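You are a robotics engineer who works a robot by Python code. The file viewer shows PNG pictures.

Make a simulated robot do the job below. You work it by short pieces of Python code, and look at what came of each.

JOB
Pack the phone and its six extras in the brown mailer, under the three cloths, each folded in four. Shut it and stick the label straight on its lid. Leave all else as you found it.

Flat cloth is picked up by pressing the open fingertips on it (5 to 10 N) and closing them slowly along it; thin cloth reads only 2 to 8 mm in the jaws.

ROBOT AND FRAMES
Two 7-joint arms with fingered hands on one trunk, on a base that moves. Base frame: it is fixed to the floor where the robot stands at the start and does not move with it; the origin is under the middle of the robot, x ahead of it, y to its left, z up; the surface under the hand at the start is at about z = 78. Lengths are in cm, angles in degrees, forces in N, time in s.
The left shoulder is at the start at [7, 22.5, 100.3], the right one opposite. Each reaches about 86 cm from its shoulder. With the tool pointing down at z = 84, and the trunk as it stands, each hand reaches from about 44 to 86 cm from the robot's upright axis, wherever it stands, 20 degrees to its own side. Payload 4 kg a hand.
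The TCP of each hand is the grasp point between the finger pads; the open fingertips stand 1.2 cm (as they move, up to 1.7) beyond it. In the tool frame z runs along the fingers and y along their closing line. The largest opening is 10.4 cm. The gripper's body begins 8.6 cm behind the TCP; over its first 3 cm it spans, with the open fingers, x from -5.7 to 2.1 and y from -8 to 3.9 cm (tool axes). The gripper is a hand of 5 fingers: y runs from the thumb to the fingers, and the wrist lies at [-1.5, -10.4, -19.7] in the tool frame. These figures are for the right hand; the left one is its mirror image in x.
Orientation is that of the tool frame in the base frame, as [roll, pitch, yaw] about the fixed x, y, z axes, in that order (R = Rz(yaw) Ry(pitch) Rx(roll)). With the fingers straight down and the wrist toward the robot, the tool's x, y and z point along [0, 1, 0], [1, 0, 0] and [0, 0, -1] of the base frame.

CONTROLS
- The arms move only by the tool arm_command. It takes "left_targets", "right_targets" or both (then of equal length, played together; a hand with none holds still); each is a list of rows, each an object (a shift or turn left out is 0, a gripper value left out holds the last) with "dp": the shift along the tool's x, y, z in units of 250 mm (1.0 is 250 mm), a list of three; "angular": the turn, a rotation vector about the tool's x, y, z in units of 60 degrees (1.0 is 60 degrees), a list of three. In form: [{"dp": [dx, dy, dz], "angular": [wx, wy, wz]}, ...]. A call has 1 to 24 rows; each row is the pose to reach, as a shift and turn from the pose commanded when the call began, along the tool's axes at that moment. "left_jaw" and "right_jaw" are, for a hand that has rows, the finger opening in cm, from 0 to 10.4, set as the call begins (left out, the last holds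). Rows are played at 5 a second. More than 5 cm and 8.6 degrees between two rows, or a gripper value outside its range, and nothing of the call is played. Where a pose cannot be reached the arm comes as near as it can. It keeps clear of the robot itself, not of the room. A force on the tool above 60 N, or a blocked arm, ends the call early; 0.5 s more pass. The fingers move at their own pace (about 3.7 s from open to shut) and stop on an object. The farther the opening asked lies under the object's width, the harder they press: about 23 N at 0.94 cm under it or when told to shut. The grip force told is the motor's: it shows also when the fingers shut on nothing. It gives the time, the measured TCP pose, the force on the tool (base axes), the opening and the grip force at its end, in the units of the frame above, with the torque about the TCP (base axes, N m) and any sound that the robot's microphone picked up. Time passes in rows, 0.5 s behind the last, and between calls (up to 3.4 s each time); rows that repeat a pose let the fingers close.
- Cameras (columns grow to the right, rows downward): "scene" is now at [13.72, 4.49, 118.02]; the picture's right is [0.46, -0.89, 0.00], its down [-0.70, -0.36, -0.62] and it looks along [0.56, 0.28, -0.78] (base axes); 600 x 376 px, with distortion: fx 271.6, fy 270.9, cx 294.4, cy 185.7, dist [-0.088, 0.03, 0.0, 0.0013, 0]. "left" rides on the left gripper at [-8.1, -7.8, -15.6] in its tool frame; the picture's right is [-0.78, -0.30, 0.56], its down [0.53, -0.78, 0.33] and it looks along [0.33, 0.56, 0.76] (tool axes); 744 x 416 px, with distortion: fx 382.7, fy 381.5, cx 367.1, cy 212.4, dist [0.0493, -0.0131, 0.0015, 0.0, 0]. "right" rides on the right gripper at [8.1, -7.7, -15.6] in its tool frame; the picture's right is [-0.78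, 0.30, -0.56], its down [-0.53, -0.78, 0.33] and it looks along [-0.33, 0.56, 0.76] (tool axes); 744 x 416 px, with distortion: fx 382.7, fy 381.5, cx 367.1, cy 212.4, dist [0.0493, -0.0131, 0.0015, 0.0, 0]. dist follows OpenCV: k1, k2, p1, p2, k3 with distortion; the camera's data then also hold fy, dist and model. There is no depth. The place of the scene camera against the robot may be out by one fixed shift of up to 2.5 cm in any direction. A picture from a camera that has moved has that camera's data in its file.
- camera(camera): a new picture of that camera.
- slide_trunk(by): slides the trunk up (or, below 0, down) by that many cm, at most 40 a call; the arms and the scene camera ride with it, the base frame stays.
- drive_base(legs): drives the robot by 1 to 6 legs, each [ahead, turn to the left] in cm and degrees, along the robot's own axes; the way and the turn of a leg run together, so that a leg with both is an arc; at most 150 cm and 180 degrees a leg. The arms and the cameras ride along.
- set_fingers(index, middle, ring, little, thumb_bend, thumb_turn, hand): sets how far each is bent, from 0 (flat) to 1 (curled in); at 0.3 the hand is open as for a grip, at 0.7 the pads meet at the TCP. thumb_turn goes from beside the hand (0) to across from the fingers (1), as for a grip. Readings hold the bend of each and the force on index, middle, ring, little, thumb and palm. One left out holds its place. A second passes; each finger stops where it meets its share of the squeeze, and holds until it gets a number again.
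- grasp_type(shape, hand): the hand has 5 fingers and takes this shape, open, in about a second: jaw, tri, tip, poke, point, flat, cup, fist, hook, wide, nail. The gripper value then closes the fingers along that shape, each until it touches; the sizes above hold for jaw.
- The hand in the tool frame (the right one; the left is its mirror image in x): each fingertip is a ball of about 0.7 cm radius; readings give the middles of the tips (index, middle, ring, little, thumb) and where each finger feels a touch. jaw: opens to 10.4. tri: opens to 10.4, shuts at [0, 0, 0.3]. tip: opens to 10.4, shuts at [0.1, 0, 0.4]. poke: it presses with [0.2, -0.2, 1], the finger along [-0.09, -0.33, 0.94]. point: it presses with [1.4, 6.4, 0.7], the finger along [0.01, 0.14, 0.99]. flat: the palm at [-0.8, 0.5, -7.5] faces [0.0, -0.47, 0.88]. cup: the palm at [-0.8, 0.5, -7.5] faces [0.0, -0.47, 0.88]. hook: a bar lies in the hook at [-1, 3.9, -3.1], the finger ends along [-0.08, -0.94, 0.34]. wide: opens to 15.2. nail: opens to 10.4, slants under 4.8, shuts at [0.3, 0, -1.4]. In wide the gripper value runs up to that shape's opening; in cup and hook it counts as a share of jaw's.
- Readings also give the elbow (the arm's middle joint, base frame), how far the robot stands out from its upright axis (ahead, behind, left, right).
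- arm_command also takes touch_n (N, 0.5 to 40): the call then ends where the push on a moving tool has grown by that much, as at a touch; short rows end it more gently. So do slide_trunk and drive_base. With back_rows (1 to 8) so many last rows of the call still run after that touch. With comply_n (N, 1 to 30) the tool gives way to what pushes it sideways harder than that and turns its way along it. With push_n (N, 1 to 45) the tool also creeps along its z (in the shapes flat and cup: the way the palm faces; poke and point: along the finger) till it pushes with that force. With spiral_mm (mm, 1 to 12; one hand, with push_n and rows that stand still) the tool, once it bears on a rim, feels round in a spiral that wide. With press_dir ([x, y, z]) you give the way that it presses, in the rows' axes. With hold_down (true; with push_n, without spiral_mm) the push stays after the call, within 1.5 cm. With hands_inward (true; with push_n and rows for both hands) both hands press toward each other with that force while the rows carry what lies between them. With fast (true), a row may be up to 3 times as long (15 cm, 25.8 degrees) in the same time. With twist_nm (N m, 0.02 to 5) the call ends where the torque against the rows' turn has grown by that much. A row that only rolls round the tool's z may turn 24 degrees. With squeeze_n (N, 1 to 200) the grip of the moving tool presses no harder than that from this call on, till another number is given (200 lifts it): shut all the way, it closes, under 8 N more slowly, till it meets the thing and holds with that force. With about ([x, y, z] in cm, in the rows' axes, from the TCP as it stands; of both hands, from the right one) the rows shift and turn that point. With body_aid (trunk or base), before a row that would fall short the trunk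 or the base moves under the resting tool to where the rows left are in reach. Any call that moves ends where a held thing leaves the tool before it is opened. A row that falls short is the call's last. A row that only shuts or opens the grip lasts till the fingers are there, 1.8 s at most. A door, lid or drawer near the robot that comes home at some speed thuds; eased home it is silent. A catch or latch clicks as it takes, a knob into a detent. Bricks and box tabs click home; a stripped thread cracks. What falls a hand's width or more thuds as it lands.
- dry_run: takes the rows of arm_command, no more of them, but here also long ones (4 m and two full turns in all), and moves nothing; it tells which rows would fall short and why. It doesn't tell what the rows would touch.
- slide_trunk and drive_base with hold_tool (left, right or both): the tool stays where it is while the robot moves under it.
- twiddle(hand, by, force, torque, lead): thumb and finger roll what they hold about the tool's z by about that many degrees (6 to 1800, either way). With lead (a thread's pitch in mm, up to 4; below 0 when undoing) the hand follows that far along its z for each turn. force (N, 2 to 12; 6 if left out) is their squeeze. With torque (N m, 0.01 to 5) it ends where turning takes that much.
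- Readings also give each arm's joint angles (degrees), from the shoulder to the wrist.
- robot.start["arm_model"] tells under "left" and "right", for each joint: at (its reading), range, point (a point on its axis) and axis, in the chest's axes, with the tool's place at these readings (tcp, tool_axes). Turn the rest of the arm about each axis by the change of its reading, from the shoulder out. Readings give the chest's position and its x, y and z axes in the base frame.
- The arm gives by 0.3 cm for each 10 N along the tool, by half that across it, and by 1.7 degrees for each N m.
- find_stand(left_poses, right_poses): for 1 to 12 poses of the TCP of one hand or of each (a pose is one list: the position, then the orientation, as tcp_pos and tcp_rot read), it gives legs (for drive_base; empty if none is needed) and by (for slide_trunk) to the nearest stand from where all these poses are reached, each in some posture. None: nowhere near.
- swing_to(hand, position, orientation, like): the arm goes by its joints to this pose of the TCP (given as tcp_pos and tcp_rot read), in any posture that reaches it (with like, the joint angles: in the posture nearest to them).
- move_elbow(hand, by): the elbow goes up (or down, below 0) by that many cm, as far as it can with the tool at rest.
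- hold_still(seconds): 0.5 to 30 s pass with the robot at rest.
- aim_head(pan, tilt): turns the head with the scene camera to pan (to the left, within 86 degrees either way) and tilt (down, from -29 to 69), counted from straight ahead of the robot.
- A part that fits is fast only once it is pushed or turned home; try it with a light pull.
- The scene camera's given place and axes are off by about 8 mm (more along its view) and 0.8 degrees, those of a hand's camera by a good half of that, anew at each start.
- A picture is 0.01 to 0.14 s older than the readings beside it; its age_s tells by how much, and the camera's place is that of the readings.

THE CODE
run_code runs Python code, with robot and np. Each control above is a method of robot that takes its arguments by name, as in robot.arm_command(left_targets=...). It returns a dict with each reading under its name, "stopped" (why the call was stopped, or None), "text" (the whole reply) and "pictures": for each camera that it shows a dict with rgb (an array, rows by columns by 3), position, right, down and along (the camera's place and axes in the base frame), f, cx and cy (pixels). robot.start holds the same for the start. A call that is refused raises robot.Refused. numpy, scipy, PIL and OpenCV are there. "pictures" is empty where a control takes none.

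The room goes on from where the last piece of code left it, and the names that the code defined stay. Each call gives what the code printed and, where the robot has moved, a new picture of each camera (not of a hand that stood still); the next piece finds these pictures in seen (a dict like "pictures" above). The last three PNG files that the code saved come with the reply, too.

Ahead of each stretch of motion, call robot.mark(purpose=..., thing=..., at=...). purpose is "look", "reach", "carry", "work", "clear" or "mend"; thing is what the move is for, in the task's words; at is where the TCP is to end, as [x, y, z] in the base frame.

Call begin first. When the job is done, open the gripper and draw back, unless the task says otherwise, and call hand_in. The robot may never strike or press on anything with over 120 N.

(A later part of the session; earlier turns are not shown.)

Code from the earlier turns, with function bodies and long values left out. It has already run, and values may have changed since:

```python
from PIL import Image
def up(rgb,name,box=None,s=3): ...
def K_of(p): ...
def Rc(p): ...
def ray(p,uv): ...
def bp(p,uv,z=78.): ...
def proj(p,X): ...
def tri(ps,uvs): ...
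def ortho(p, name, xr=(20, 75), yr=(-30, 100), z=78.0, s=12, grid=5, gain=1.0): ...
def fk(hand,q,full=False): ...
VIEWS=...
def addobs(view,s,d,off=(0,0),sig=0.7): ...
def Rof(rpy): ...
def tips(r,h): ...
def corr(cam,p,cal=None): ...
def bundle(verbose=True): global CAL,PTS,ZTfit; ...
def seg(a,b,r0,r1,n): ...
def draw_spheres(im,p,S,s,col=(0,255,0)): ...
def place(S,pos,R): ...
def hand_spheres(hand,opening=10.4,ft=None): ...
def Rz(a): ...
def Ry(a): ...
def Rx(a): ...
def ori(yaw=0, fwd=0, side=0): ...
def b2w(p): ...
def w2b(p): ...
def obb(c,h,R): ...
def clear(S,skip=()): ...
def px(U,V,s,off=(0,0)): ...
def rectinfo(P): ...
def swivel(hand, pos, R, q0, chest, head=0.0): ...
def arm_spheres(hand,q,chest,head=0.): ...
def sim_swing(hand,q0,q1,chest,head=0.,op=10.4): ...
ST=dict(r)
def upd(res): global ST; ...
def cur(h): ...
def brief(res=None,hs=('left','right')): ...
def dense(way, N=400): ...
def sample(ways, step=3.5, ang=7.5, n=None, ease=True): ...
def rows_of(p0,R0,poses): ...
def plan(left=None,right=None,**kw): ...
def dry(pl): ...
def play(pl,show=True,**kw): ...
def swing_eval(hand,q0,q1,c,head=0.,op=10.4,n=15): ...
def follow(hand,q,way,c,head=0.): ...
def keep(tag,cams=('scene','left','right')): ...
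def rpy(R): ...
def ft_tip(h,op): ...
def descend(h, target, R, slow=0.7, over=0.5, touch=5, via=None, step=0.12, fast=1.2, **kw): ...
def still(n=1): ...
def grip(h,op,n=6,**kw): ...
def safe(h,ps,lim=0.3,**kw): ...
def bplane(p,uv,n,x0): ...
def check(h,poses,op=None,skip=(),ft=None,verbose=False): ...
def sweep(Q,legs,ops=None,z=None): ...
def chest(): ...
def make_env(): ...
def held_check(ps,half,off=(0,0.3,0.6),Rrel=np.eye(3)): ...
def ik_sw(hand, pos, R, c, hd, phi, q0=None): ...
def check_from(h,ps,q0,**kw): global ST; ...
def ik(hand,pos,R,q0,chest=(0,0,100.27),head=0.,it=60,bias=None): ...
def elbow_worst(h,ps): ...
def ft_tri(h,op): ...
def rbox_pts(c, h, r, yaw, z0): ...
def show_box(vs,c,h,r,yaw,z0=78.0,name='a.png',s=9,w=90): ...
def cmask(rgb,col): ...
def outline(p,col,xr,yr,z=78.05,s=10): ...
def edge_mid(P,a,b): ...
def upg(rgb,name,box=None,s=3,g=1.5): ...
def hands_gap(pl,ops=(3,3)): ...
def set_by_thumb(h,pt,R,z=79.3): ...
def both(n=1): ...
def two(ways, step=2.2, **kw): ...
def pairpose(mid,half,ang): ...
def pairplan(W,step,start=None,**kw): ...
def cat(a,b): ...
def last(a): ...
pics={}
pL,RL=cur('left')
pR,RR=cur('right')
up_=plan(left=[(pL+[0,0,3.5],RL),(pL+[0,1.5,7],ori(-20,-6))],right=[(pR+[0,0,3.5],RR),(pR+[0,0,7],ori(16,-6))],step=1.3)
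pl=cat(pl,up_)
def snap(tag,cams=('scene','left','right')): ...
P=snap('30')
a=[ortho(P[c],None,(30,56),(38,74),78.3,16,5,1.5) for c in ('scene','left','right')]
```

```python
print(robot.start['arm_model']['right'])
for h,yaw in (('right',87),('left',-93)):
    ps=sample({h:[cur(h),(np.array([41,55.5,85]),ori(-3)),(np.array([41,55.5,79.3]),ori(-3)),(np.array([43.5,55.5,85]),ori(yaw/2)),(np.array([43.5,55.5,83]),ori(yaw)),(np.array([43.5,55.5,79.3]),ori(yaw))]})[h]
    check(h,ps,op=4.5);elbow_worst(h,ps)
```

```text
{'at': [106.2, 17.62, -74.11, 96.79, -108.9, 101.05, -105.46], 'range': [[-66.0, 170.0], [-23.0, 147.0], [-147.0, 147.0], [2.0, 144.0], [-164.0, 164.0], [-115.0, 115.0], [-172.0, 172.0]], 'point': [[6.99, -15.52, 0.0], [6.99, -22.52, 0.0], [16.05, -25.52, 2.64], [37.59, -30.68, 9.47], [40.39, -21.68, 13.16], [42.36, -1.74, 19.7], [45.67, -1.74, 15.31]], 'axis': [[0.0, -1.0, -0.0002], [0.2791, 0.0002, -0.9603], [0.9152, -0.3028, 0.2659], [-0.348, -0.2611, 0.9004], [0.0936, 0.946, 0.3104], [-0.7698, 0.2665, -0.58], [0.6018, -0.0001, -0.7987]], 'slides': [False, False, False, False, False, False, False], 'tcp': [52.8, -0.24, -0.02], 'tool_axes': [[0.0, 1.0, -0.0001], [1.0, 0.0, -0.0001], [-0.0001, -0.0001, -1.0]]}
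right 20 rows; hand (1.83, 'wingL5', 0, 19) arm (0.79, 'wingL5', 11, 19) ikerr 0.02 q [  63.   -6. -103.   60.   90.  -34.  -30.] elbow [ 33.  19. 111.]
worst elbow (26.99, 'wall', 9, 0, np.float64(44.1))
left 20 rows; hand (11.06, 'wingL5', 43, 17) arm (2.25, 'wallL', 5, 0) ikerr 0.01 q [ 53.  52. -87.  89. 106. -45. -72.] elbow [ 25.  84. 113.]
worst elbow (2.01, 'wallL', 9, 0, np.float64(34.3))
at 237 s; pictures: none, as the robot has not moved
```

```python
R=ori(-3)
g=np.array([40.5,55.5,81.6])
pl=plan(right=[(np.array([40.0,52,86]),ori(4)),(g,R)],left=[(np.array([49,73,88]),ori(-22,0))],step=2.5)
safe('right',pl['right'],op=4);safe('left',pl['left'],op=3.4);elbow_worst('left',pl['left']);assert hands_gap(pl,(3.4,4))>1
robot.mark(purpose='mend',thing='blue cloth',at=list(g))
play(pl,right_jaw=4.0)
P=snap('31')
print(tips(ST,'right'))
a=[ortho(P[c],None,(32,52),(44,68),78.2,24,2,1.7) for c in ('left','right')]
Image.fromarray(np.concatenate(a,1)).save('o.png')
```

```text
right 7 rows; hand (3.09, 'wingL5', 42, 0) arm (9.22, 'wingL5', 16, 0) ikerr 0.01 q [ 49. -14. -95.  74.  13. -87.  94.] elbow [ 28.  24. 105.]
left 7 rows; hand (13.58, 'handle', 0, 6) arm (1.91, 'wallL', 5, 0) ikerr 0.02 q [ 39.  76. -64. 103.  63. -33.  15.] elbow [ 14.  91. 119.]
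worst elbow (1.73, 'wallL', 9, 0, np.float64(35.8))
hands gap (3.0, 3, 56, 56)
t 239.2 stopped: None | base [-2.69, 38.01, -2.6] chest [-2.33, 38.12, 126.42]
  left [49.08, 72.99, 88.0] [-179.9, -0.1, 68.0] F [-0.3, -1.0, 0.3] open 3.29 grip 0.0 jaw ff [0.0, 0.0, 0.1, 0.0, 0.0, 0.0] q [38.3, 75.6, -63.6, 103.2, 62.8, -33.3, 15.0] el [14.2, 91.4, 119.2]
  right [40.51, 55.5, 81.64] [-180.0, 0.0, 87.0] F [0.1, -0.2, 0.0] open 3.89 grip 0.1 jaw ff [0.0, 0.1, 0.0, 0.0, 0.1, 0.1] q [46.7, -13.5, -92.6, 73.9, 10.3, -87.1, 92.1] el [26.9, 23.8, 104.7]
  >> ["left joints allow a turn about the tool's z of: [0.0, -160.0]", "right joints allow a turn about the tool's z of: [0.0, -80.0]"]
[[43.2  55.98 81.14]
 [43.18 54.31 81.26]
 [43.02 52.6  81.66]
 [43.28 51.02 82.92]
 [37.72 55.62 81.34]]
at 239 s; pictures: scene, right, left, o.png
```

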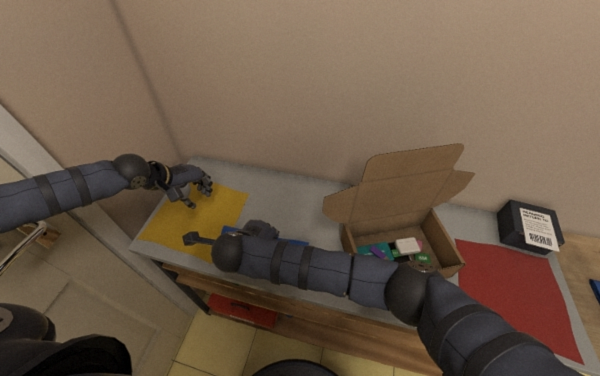

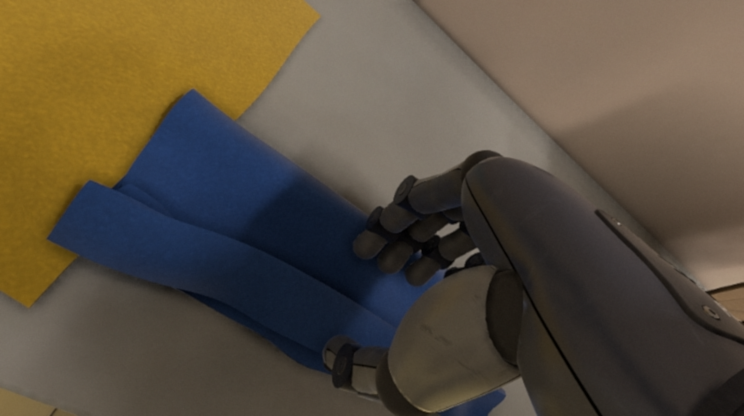

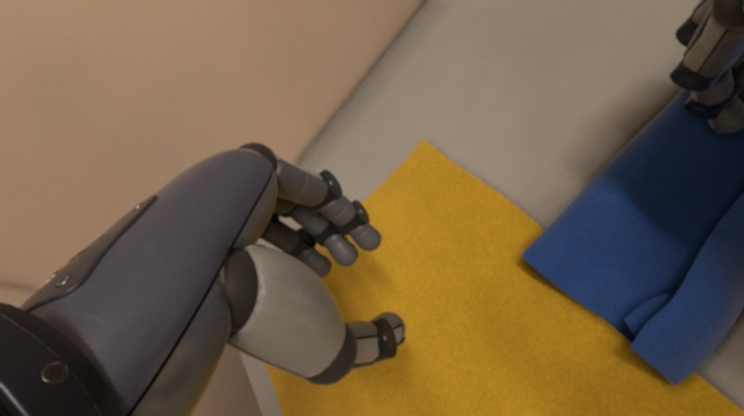

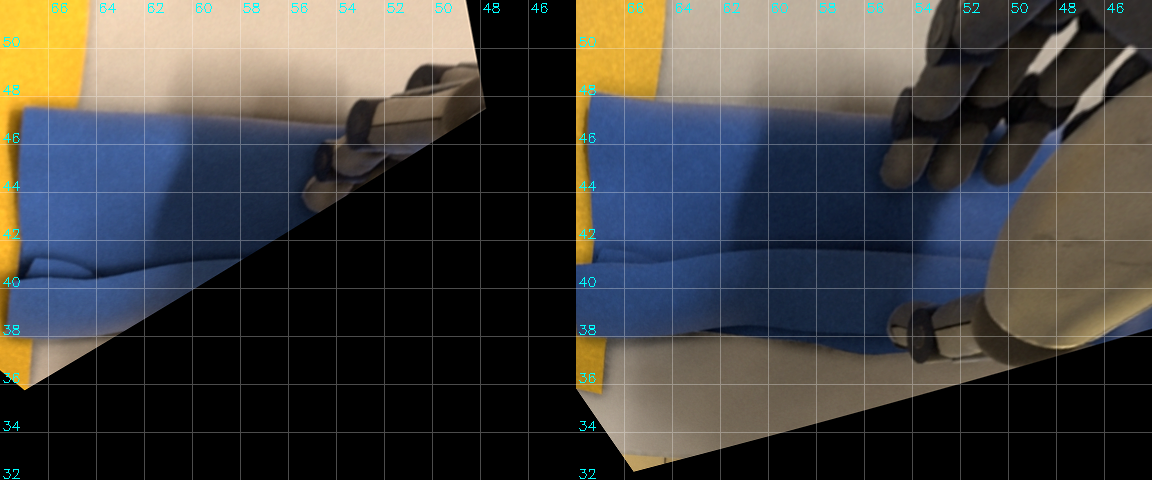

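```python
upg(P['left']['rgb'],'l.png',(590,250,744,400),7,2.0)
upg(P['right']['rgb'],'r.png',(30,140,380,400),4,2.4)
upg(P['right']['rgb'],'r2.png',(400,340,540,416),8,2.4)
```

```text
at 239 s; pictures: l.png, r.png, r2.png
```

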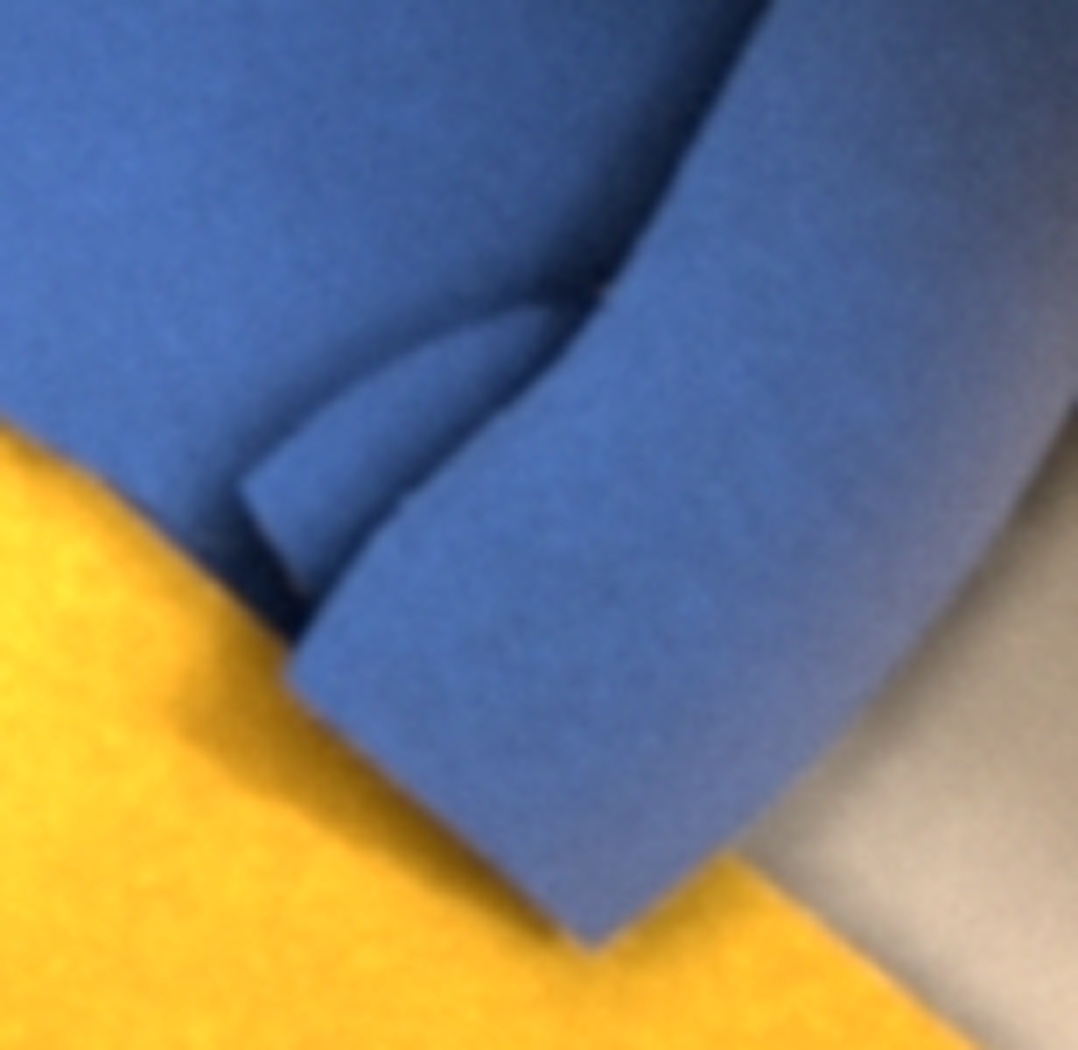

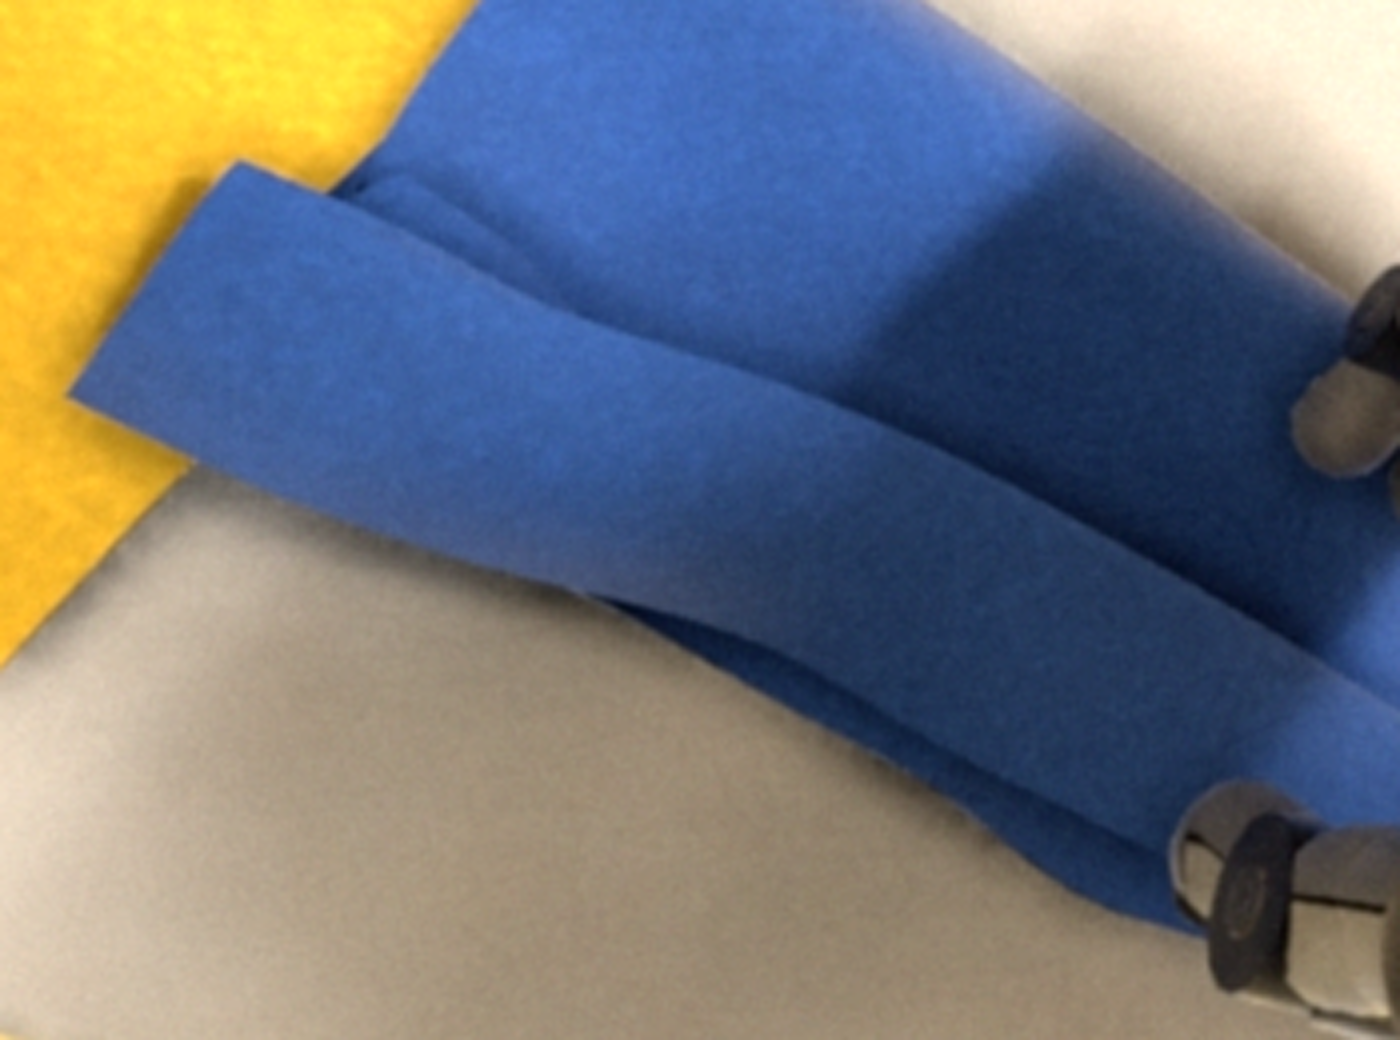

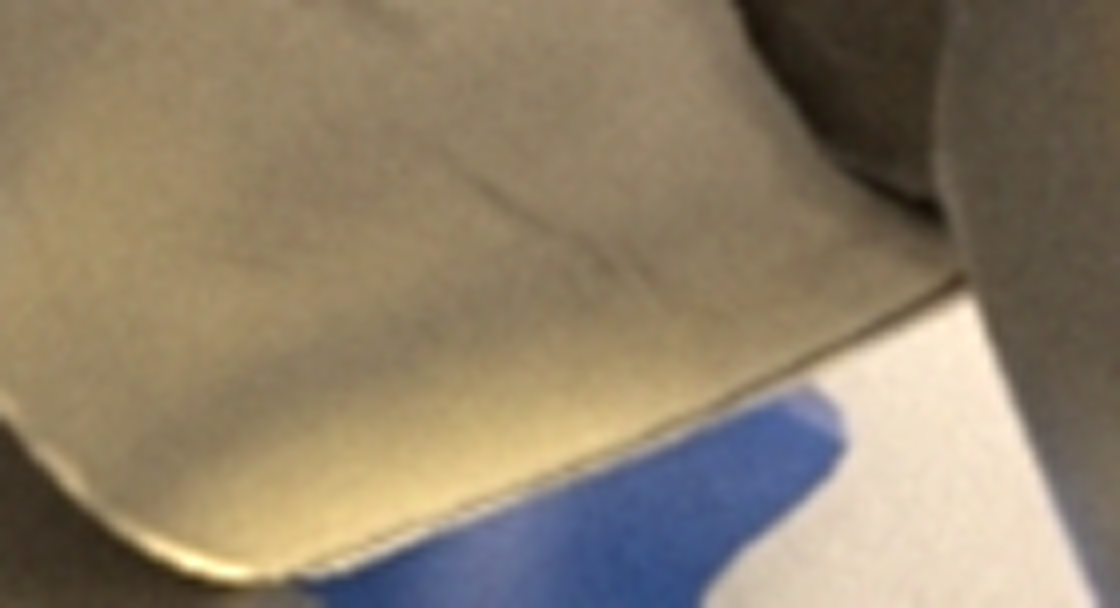

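```python
R=ori(-3)
g=set_by_thumb('right',np.array([38.35,55.5]),R,79.5)
print(g)
robot.mark(purpose='mend',thing='blue cloth',at=list(g))
play(plan(right=[(g,R)],step=0.8))
res=upd(robot.arm_command(right_targets=still(6),push_n=6));brief(res,('right',));print(tips(ST,'right'))
P=snap('32',('left','right'))
upg(P['right']['rgb'],'r.png',(0,60,520,416),2.5,2.0)
```

```text
[41.14 55.38 79.5 ]
t 240.3 stopped: None | base [-2.69, 38.01, -2.6] chest [-2.33, 38.13, 126.42]
  right [41.14, 55.42, 79.47] [180.0, 0.0, 87.1] F [0.6, 1.3, 0.2] open 3.89 grip 0.0 jaw ff [0.0, 0.0, 0.0, 0.0, 0.1, 0.0] q [45.4, -14.0, -93.2, 69.6, 9.2, -83.2, 92.1] el [26.3, 24.1, 104.2]
  >> ["right joints allow a turn about the tool's z of: [0.0, -80.0]"]
t 241.9 stopped: None | base [-2.69, 38.01, -2.6] chest [-2.38, 38.1, 126.42]
  right [41.18, 55.46, 79.34] [-179.9, -0.1, 87.1] F [-0.2, 0.1, 5.4] open 4.03 grip 0.0 jaw ff [0.0, 0.1, 0.0, 0.0, 0.1, 0.0] q [45.2, -14.1, -93.1, 69.1, 9.2, -82.8, 92.0] el [26.3, 24.1, 104.2]
  >> ['left_mean force: [-0.33, -1.06, -0.01]', 'right_mean force: [0.05, 0.47, 5.22]', "right joints allow a turn about the tool's z of: [0.0, -80.0]"]
[[43.91 56.05 78.93]
 [43.85 54.27 78.95]
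 [43.7  52.57 79.35]
 [43.96 50.98 80.61]
 [38.39 55.57 79.04]]
at 242 s; pictures: scene, right, r.png
```

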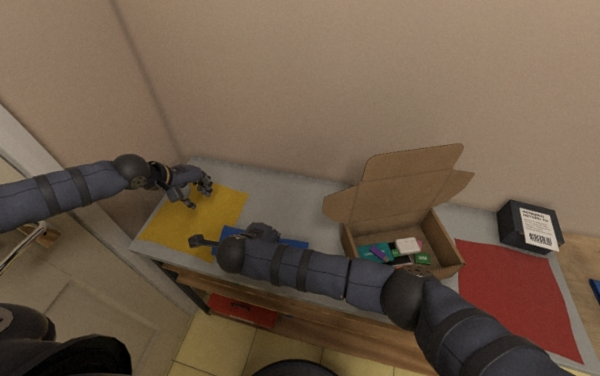

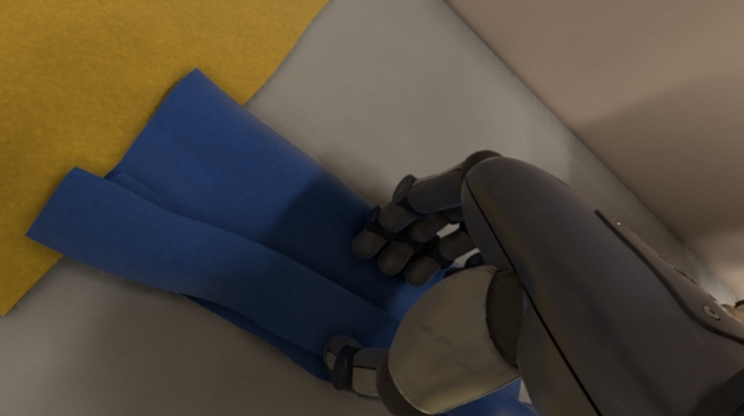

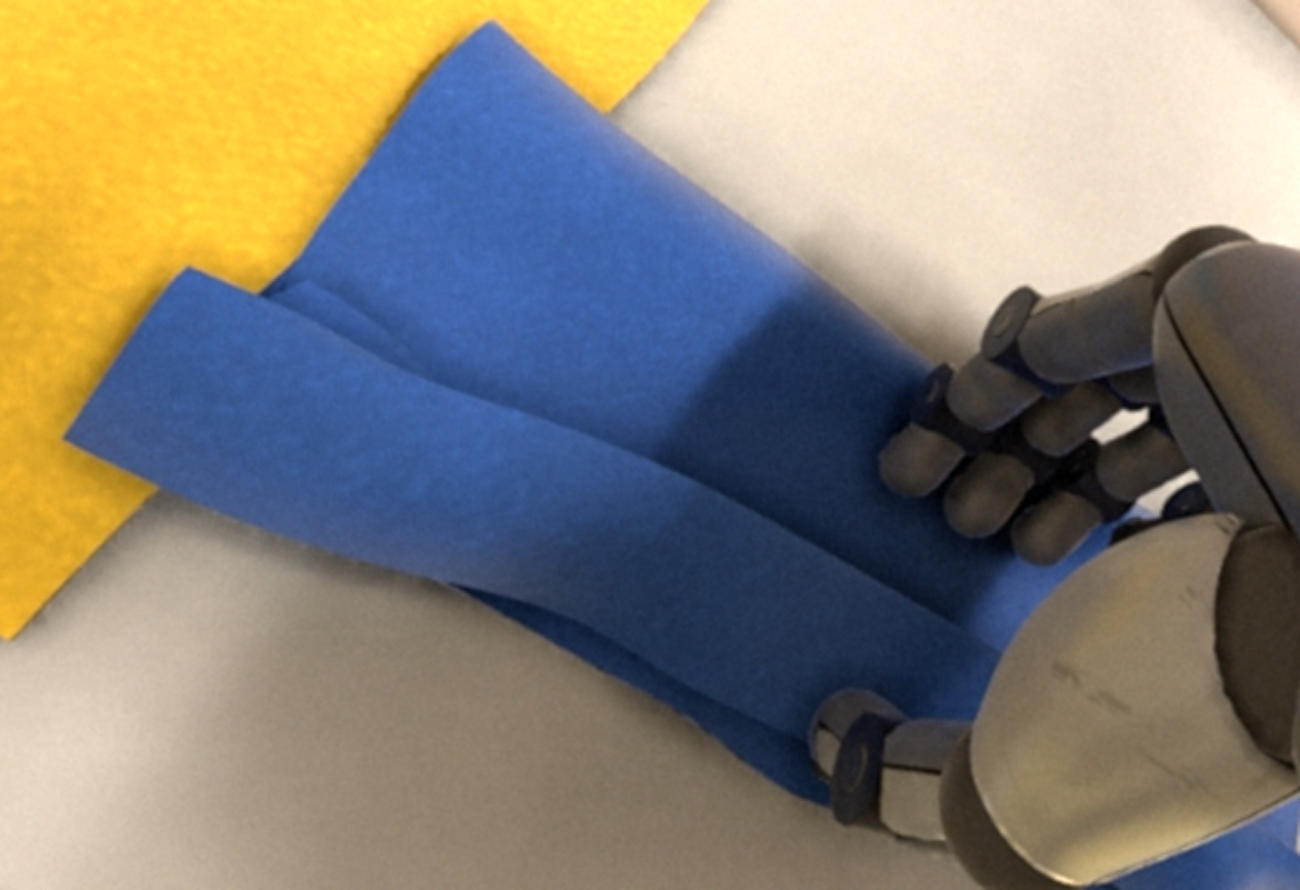

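```python
rows=[dict(dp=[0,d/25,0],angular=[0,0,0]) for d in (0.3,0.6,0.9,1.15,1.3,1.3)]
res=upd(robot.arm_command(right_targets=rows,right_jaw=6.6,push_n=6));brief(res,('right',));print(tips(ST,'right'))
P=snap('33',('left','right'))
a=[ortho(P[c],None,(32,52),(44,70),78.2,24,2,1.7) for c in ('left','right')]
Image.fromarray(np.concatenate(a,1)).save('o.png')
```

```text
t 243.7 stopped: None | base [-2.68, 38.01, -2.6] chest [-2.4, 38.12, 126.42]
  right [42.45, 55.44, 79.23] [179.4, 0.0, 87.2] F [1.0, 0.8, 6.6] open 6.86 grip 0.0 jaw ff [0.0, 0.0, 0.0, 0.0, 0.0, 0.0] q [45.7, -14.5, -92.7, 66.8, 8.9, -81.1, 91.2] el [26.4, 24.4, 104.4]
  >> ["right joints allow a turn about the tool's z of: [0.0, -80.0]"]
[[46.39 55.85 78.88]
 [46.62 54.12 78.87]
 [46.29 52.41 79.34]
 [46.46 51.05 80.6 ]
 [38.33 55.64 78.82]]
at 244 s; pictures: scene, right, o.png
```

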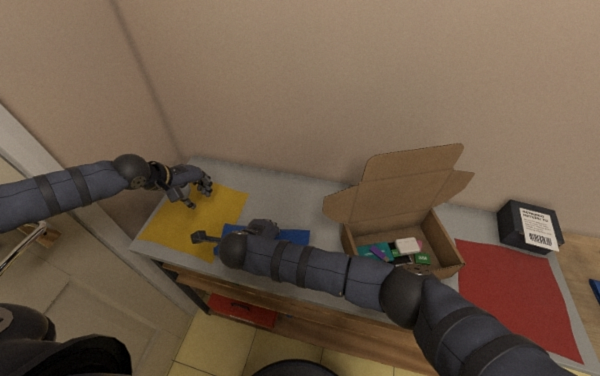

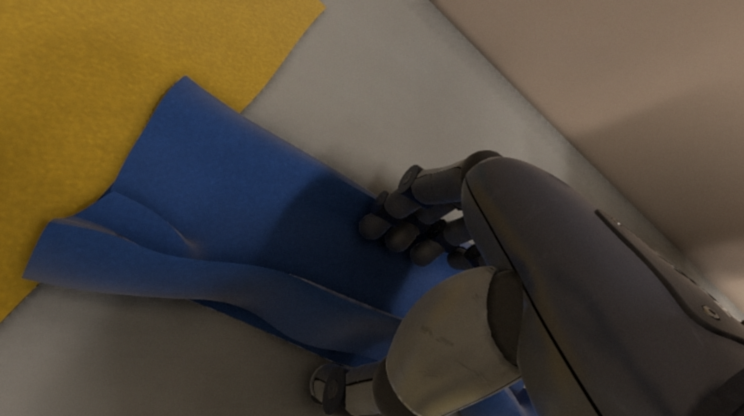

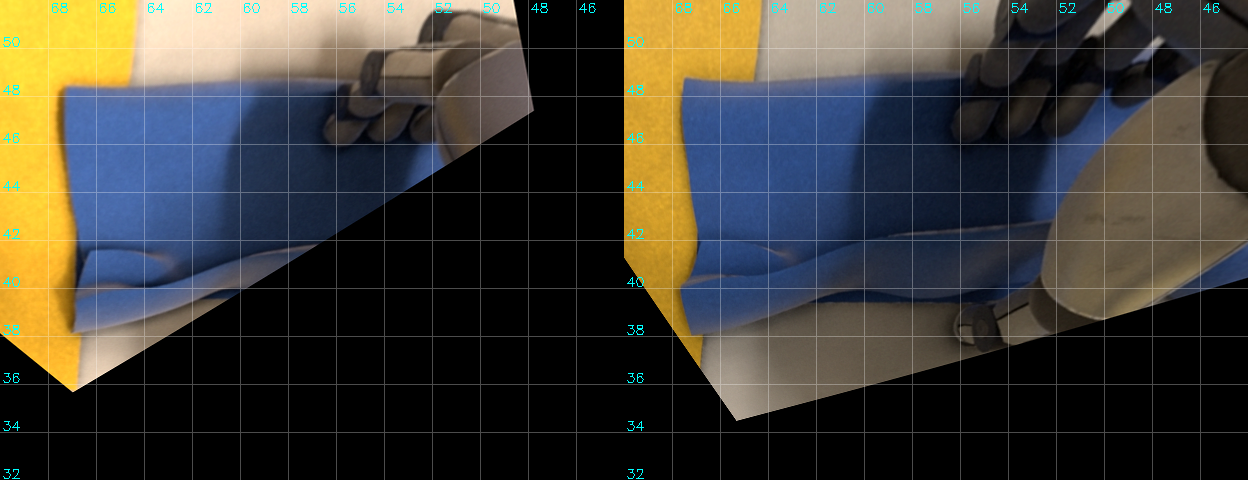

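```python
import datetime; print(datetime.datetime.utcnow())
p,R=cur('right')
RL,RR=ori(-14,0),ori(12,0)
pl=plan(right=[(p+[0,0,2.5],R),(np.array([42.5,50,84]),ori(6)),(np.array([42.5,46.5,83.5]),RR)],left=[(np.array([46,71,87]),ori(-20)),(np.array([40.5,66,83.5]),RL)],step=1.8)
safe('right',pl['right'][1:],op=6.6);safe('left',pl['left'],op=3.4);elbow_worst('left',pl['left']);assert hands_gap(pl,(3.4,5))>0.7
robot.mark(purpose='mend',thing='blue cloth',at=list(pl['right'][-1][0]))
pa={h:v[:2] for h,v in pl.items()}
play(pl,right_jaw=None) if False else None
print(len(pl['left']))
```

```text
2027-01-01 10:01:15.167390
right 7 rows; hand (1.84, 'wingL5', 40, 6) arm (7.33, 'wingL5', 16, 6) ikerr 0.01 q [ 52.   7. -92.  95.  15. -79.  79.] elbow [ 29.  12. 106.]
left 8 rows; hand (13.59, 'handle', 0, 0) arm (2.1, 'wallL', 5, 2) ikerr 0.02 q [ 22.  74. -62. 120.  20. -41.  59.] elbow [ 12.  91. 117.]
worst elbow (1.9, 'wallL', 9, 2, np.float64(39.5))
hands gap (0.5, 3, 56, 56)
Traceback (most recent call last):
  File "code105", line 5, in <module>
    safe('right',pl['right'][1:],op=6.6);safe('left',pl['left'],op=3.4);elbow_worst('left',pl['left']);assert hands_gap(pl,(3.4,5))>0.7
                                                                                                              ^^^^^^^^^^^^^^^^^^^^^^^^^
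AssertionError
at 244 s; pictures: none, as the robot has not moved
```

```python
pr=plan(right=[(p+[0,0,2.5],R),(np.array([42.5,50,84]),ori(6)),(np.array([42.5,46.5,83.5]),RR)],n=8)['right']
pll=plan(left=[(np.array([46,71.5,87]),ori(-20)),(np.array([40.5,66,83.5]),RL)],n=8)['left']
pl={'right':pr+[pr[-1]]*2,'left':[cur('left')]*2+pll}
assert hands_gap(pl,(3.4,6.6))>0.7
robot.mark(purpose='mend',thing='blue cloth',at=list(pl['right'][-1][0]))
play(pl)
P=snap('34')
a=[ortho(P[c],None,(32,54),(40,72),78.2,19,2,1.7) for c in ('scene','left','right')]
Image.fromarray(np.concatenate(a,1)).save('o.png')
```

```text
hands gap (3.14, 9, 56, 56)
t 246.1 stopped: None | base [-2.69, 38.01, -2.6] chest [-2.33, 38.11, 126.43]
  right [42.53, 46.4, 83.15] [-179.4, -0.6, 101.9] F [0.1, 0.8, 0.1] open 6.84 grip 0.0 jaw ff [0.0, 0.0, 0.0, 0.0, 0.0, 0.0] q [50.7, 7.1, -90.8, 94.4, 15.2, -78.0, 78.4] el [28.91, 11.9, 105.5]
  left [40.5, 65.92, 83.51] [179.6, 0.2, 75.9] F [1.3, 0.2, 0.8] open 3.29 grip 0.0 jaw ff [0.0, 0.1, 0.0, 0.0, 0.1, 0.1] q [24.1, 74.1, -64.8, 120.2, 19.2, -40.5, 61.0] el [12.5, 91.2, 117.0]
  >> ["left joints allow a turn about the tool's z of: [20.0, -90.0]", "right joints allow a turn about the tool's z of: [60.0, -60.0]"]
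at 246 s; pictures: scene, right, left, o.png
```

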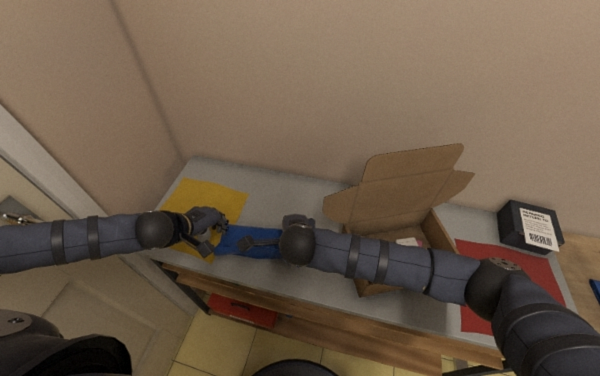

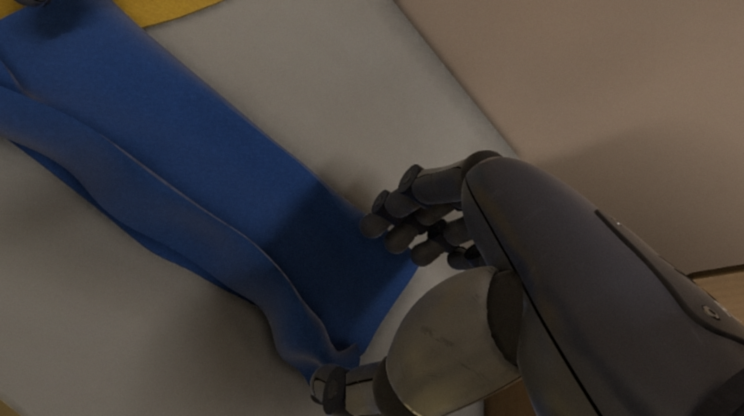

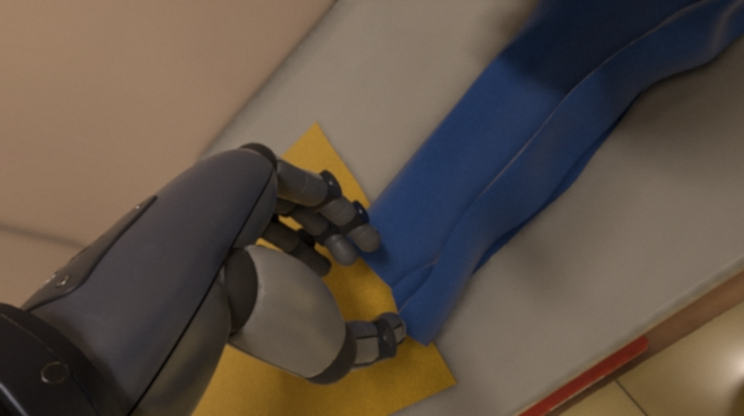

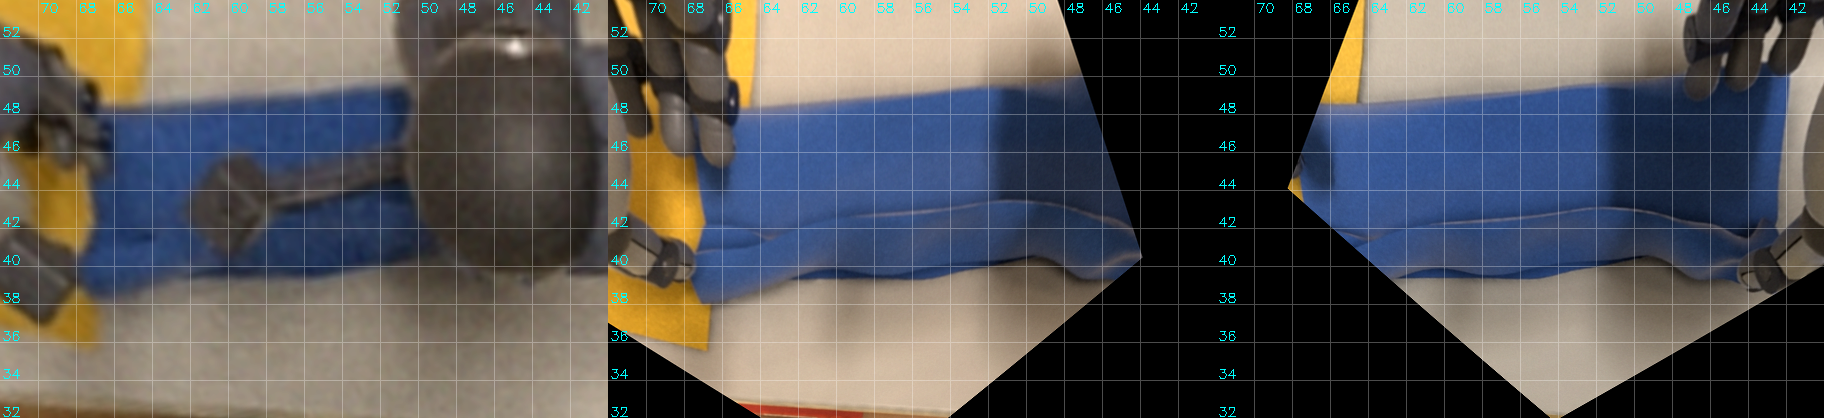

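```python
upg(P['left']['rgb'],'l.png',(350,220,560,370),6,2.2)
upg(P['right']['rgb'],'r.png',(200,230,400,416),6,2.8)
upg(P['left']['rgb'],'l2.png',(600,0,744,130),7,2.8)
```

```text
at 246 s; pictures: l.png, r.png, l2.png
```

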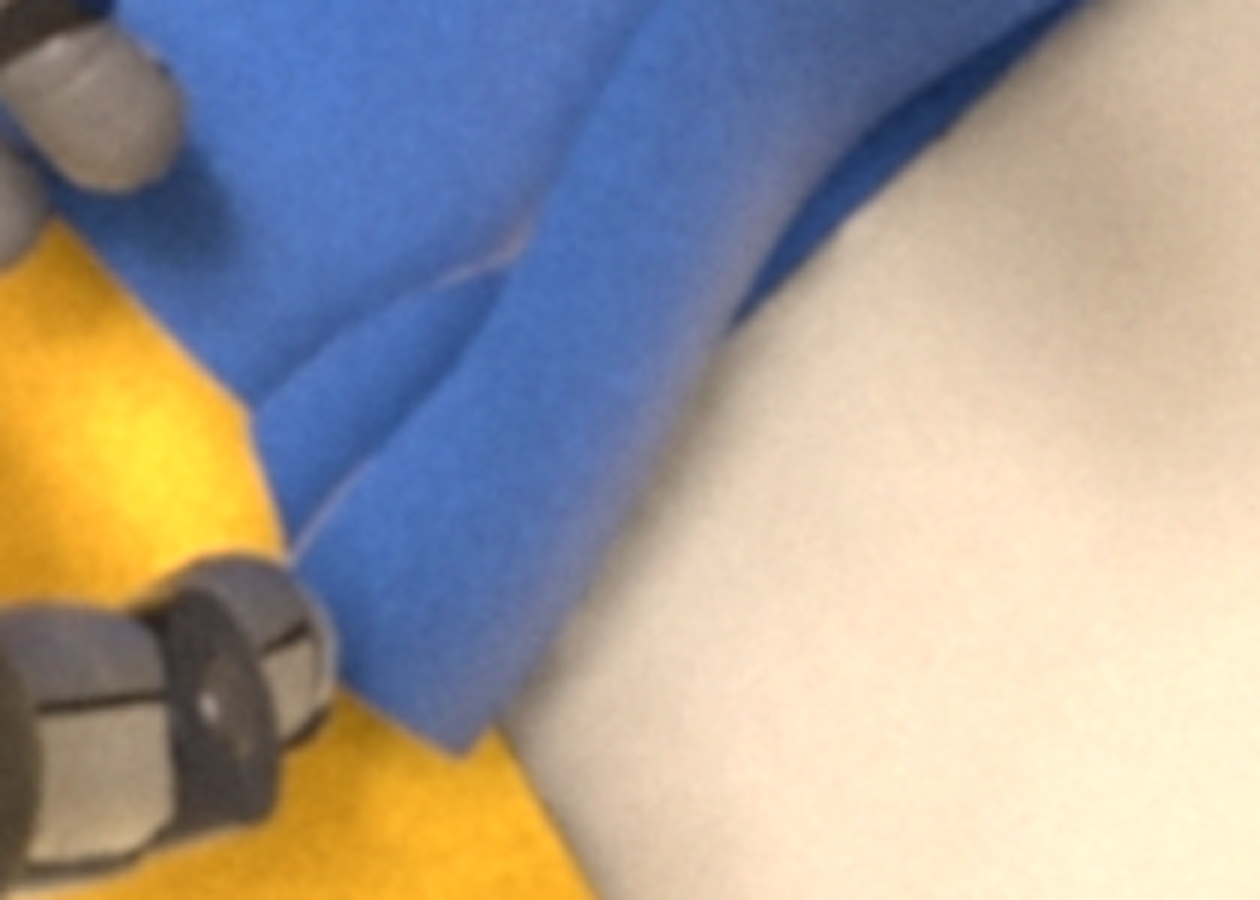

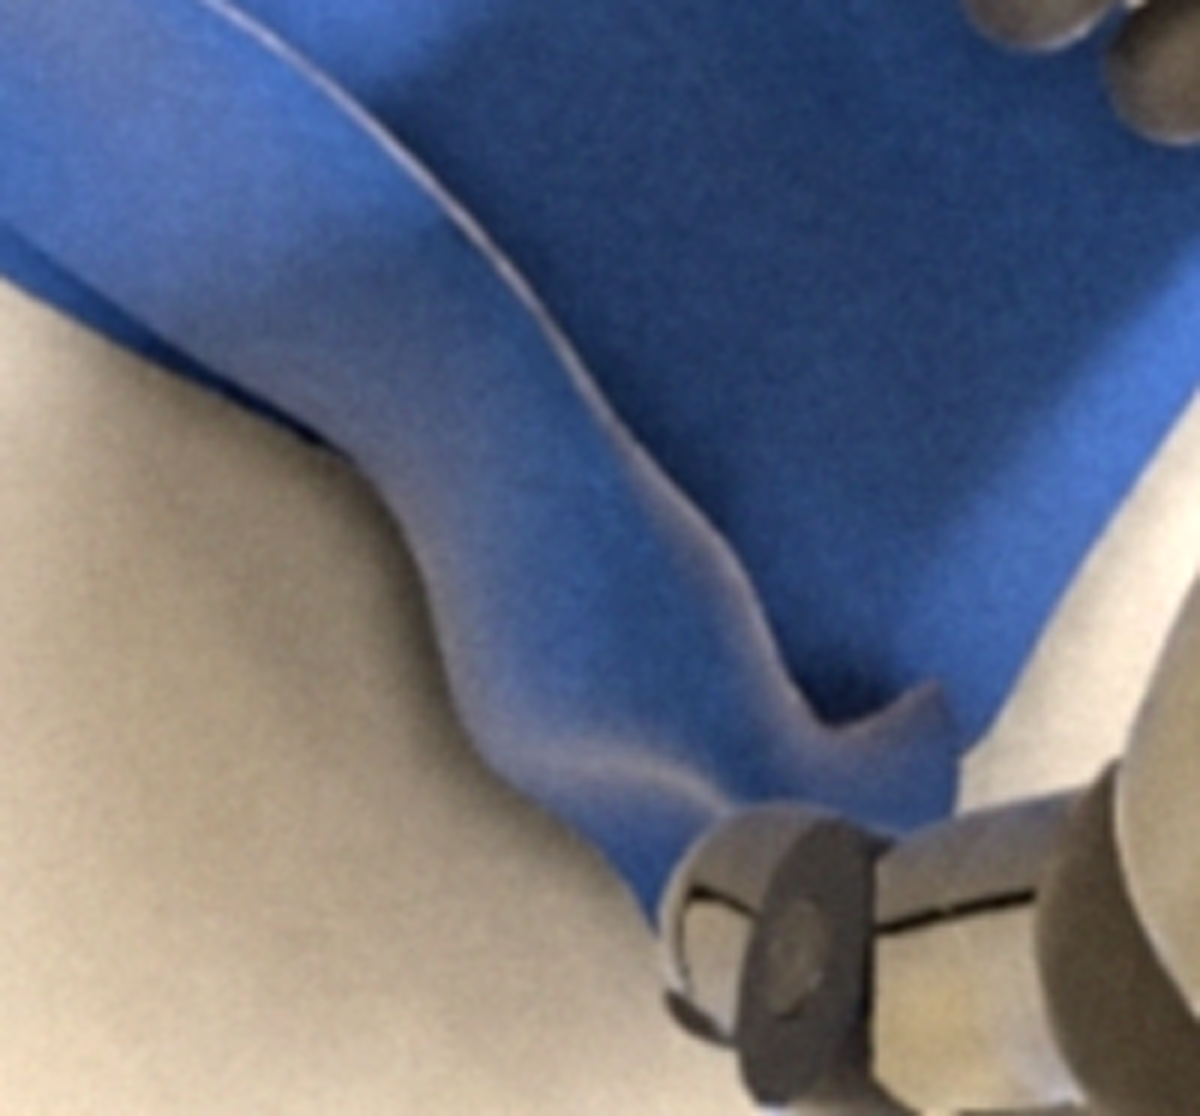

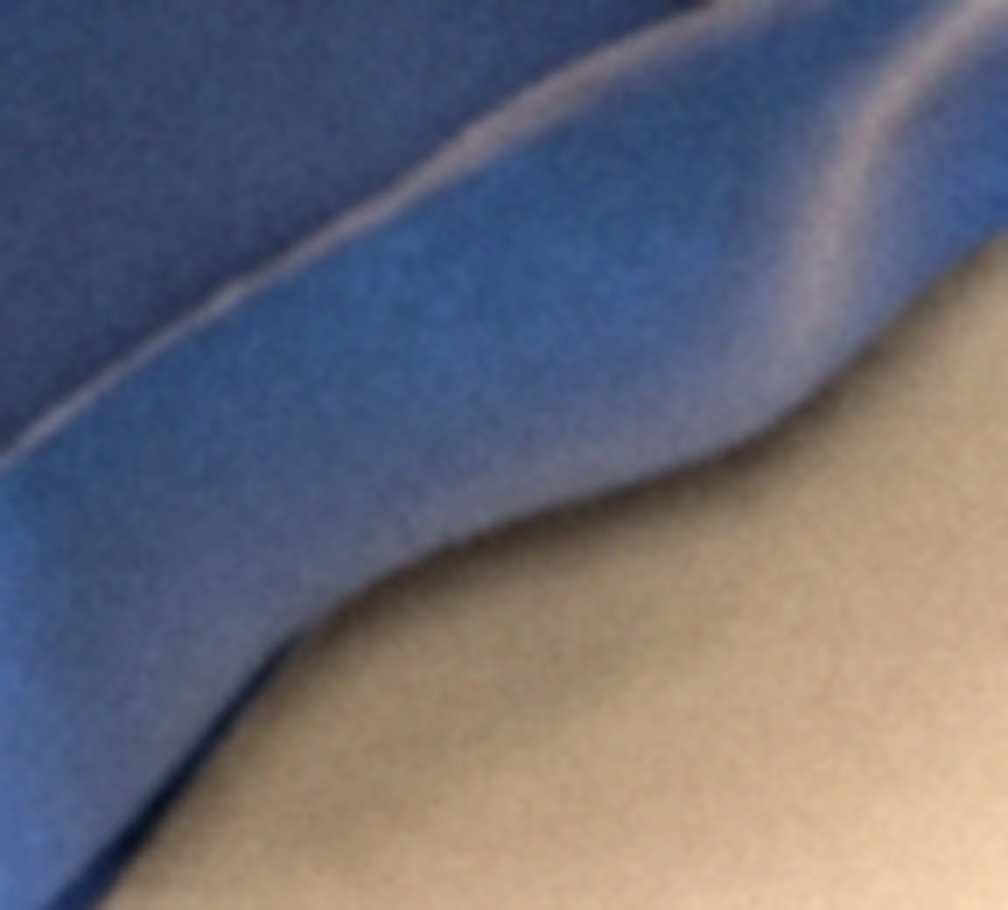

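```python
gL=np.array([40.2,65.5,79.7]);gR=np.array([41.1,45.9,79.65])
pl=plan(left=[(gL+[0,0,1.5],RL),(gL,RL)],right=[(gR+[0,0,1.5],RR),(gR,RR)],n=7)
assert hands_gap(pl,(4,4))>0.7
robot.mark(purpose='mend',thing='blue cloth',at=list(gR))
play(pl,left_jaw=4.0,right_jaw=4.0)
res=upd(robot.arm_command(**both(9),left_jaw=0,right_jaw=0,squeeze_n=16));brief(res)
pl=plan(left=[(gL+[1.5,0.3,4.5],RL)],right=[(gR+[1.5,0,4.5],RR)],step=1.2)
play(pl)
P=snap('35')
upg(P['left']['rgb'],'l.png',(300,0,744,416),2.5,1.9)
upg(P['right']['rgb'],'r.png',(0,0,444,416),2.5,2.3)
upg(P['scene']['rgb'],'s.png',(190,200,330,290),7,2)
```

```text
hands gap (2.98, 3, 56, 56)
t 247.8 stopped: None | base [-2.69, 38.01, -2.6] chest [-2.33, 38.14, 126.51]
  left [40.2, 65.57, 79.69] [-179.7, 0.0, 75.8] F [0.9, -0.1, 1.8] open 3.82 grip 0.0 jaw ff [0.0, 0.0, 0.0, 0.0, 0.1, 0.0] q [21.2, 69.6, -65.5, 115.0, 14.4, -39.0, 62.2] el [12.8, 90.2, 114.5]
  right [41.08, 45.9, 79.63] [-179.9, -0.1, 101.9] F [0.1, -0.7, -0.3] open 3.96 grip 0.1 jaw ff [0.1, 0.0, 0.0, 0.1, 0.1, 0.1] q [47.7, 7.5, -94.2, 92.4, 10.7, -75.3, 81.3] el [27.7, 11.7, 104.2]
  >> ["left joints allow a turn about the tool's z of: [20.0, -130.0]", "right joints allow a turn about the tool's z of: [50.0, -60.0]"]
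t 251.6 stopped: None | base [-2.69, 38.01, -2.6] chest [-2.35, 38.12, 126.51]
  left [40.2, 65.56, 79.76] [-179.7, 0.0, 75.9] F [1.0, -1.4, 3.1] open 0.0 grip 16.5 jaw ff [0.1, 0.1, 0.0, 0.1, 0.0, 0.1] q [21.2, 69.6, -65.5, 115.0, 14.5, -39.1, 62.2] el [12.8, 90.2, 114.5]
  right [41.06, 45.9, 79.69] [-180.0, -0.1, 102.0] F [0.1, 1.0, 0.9] open 0.0 grip 16.0 jaw ff [0.0, 0.0, 0.0, 0.1, 0.1, 0.0] q [47.8, 7.5, -94.1, 92.5, 10.8, -75.3, 81.2] el [27.7, 11.7, 104.2]
  >> ['left_mean force: [0.9, -0.6, 2.47]', 'right_mean force: [0.15, 0.12, 0.42]', "left joints allow a turn about the tool's z of: [20.0, -130.0]", "right joints allow a turn about the tool's z of: [50.0, -60.0]"]
t 253.3 stopped: None | base [-2.69, 38.01, -2.6] chest [-2.34, 38.14, 126.49]
  left [41.68, 65.83, 84.15] [179.8, -0.2, 75.9] F [0.5, -1.1, -1.4] open 0.0 grip 15.5 jaw ff [0.1, 0.0, 0.0, 0.0, 0.1, 0.0] q [25.8, 73.0, -64.0, 119.4, 22.4, -42.0, 58.0] el [13.0, 90.9, 116.7]
  right [42.59, 45.93, 84.12] [-179.9, 0.5, 101.9] F [0.2, 1.3, 0.2] open 0.0 grip 16.2 jaw ff [0.1, 0.0, 0.0, 0.0, 0.0, 0.1] q [51.9, 7.5, -91.2, 96.0, 15.6, -79.7, 78.6] el [29.3, 11.6, 106.1]
  >> ["left joints allow a turn about the tool's z of: [20.0, -130.0]", "right joints allow a turn about the tool's z of: [70.0, -70.0]"]
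at 253 s; pictures: scene, right, left, l.png, r.png, s.png
```

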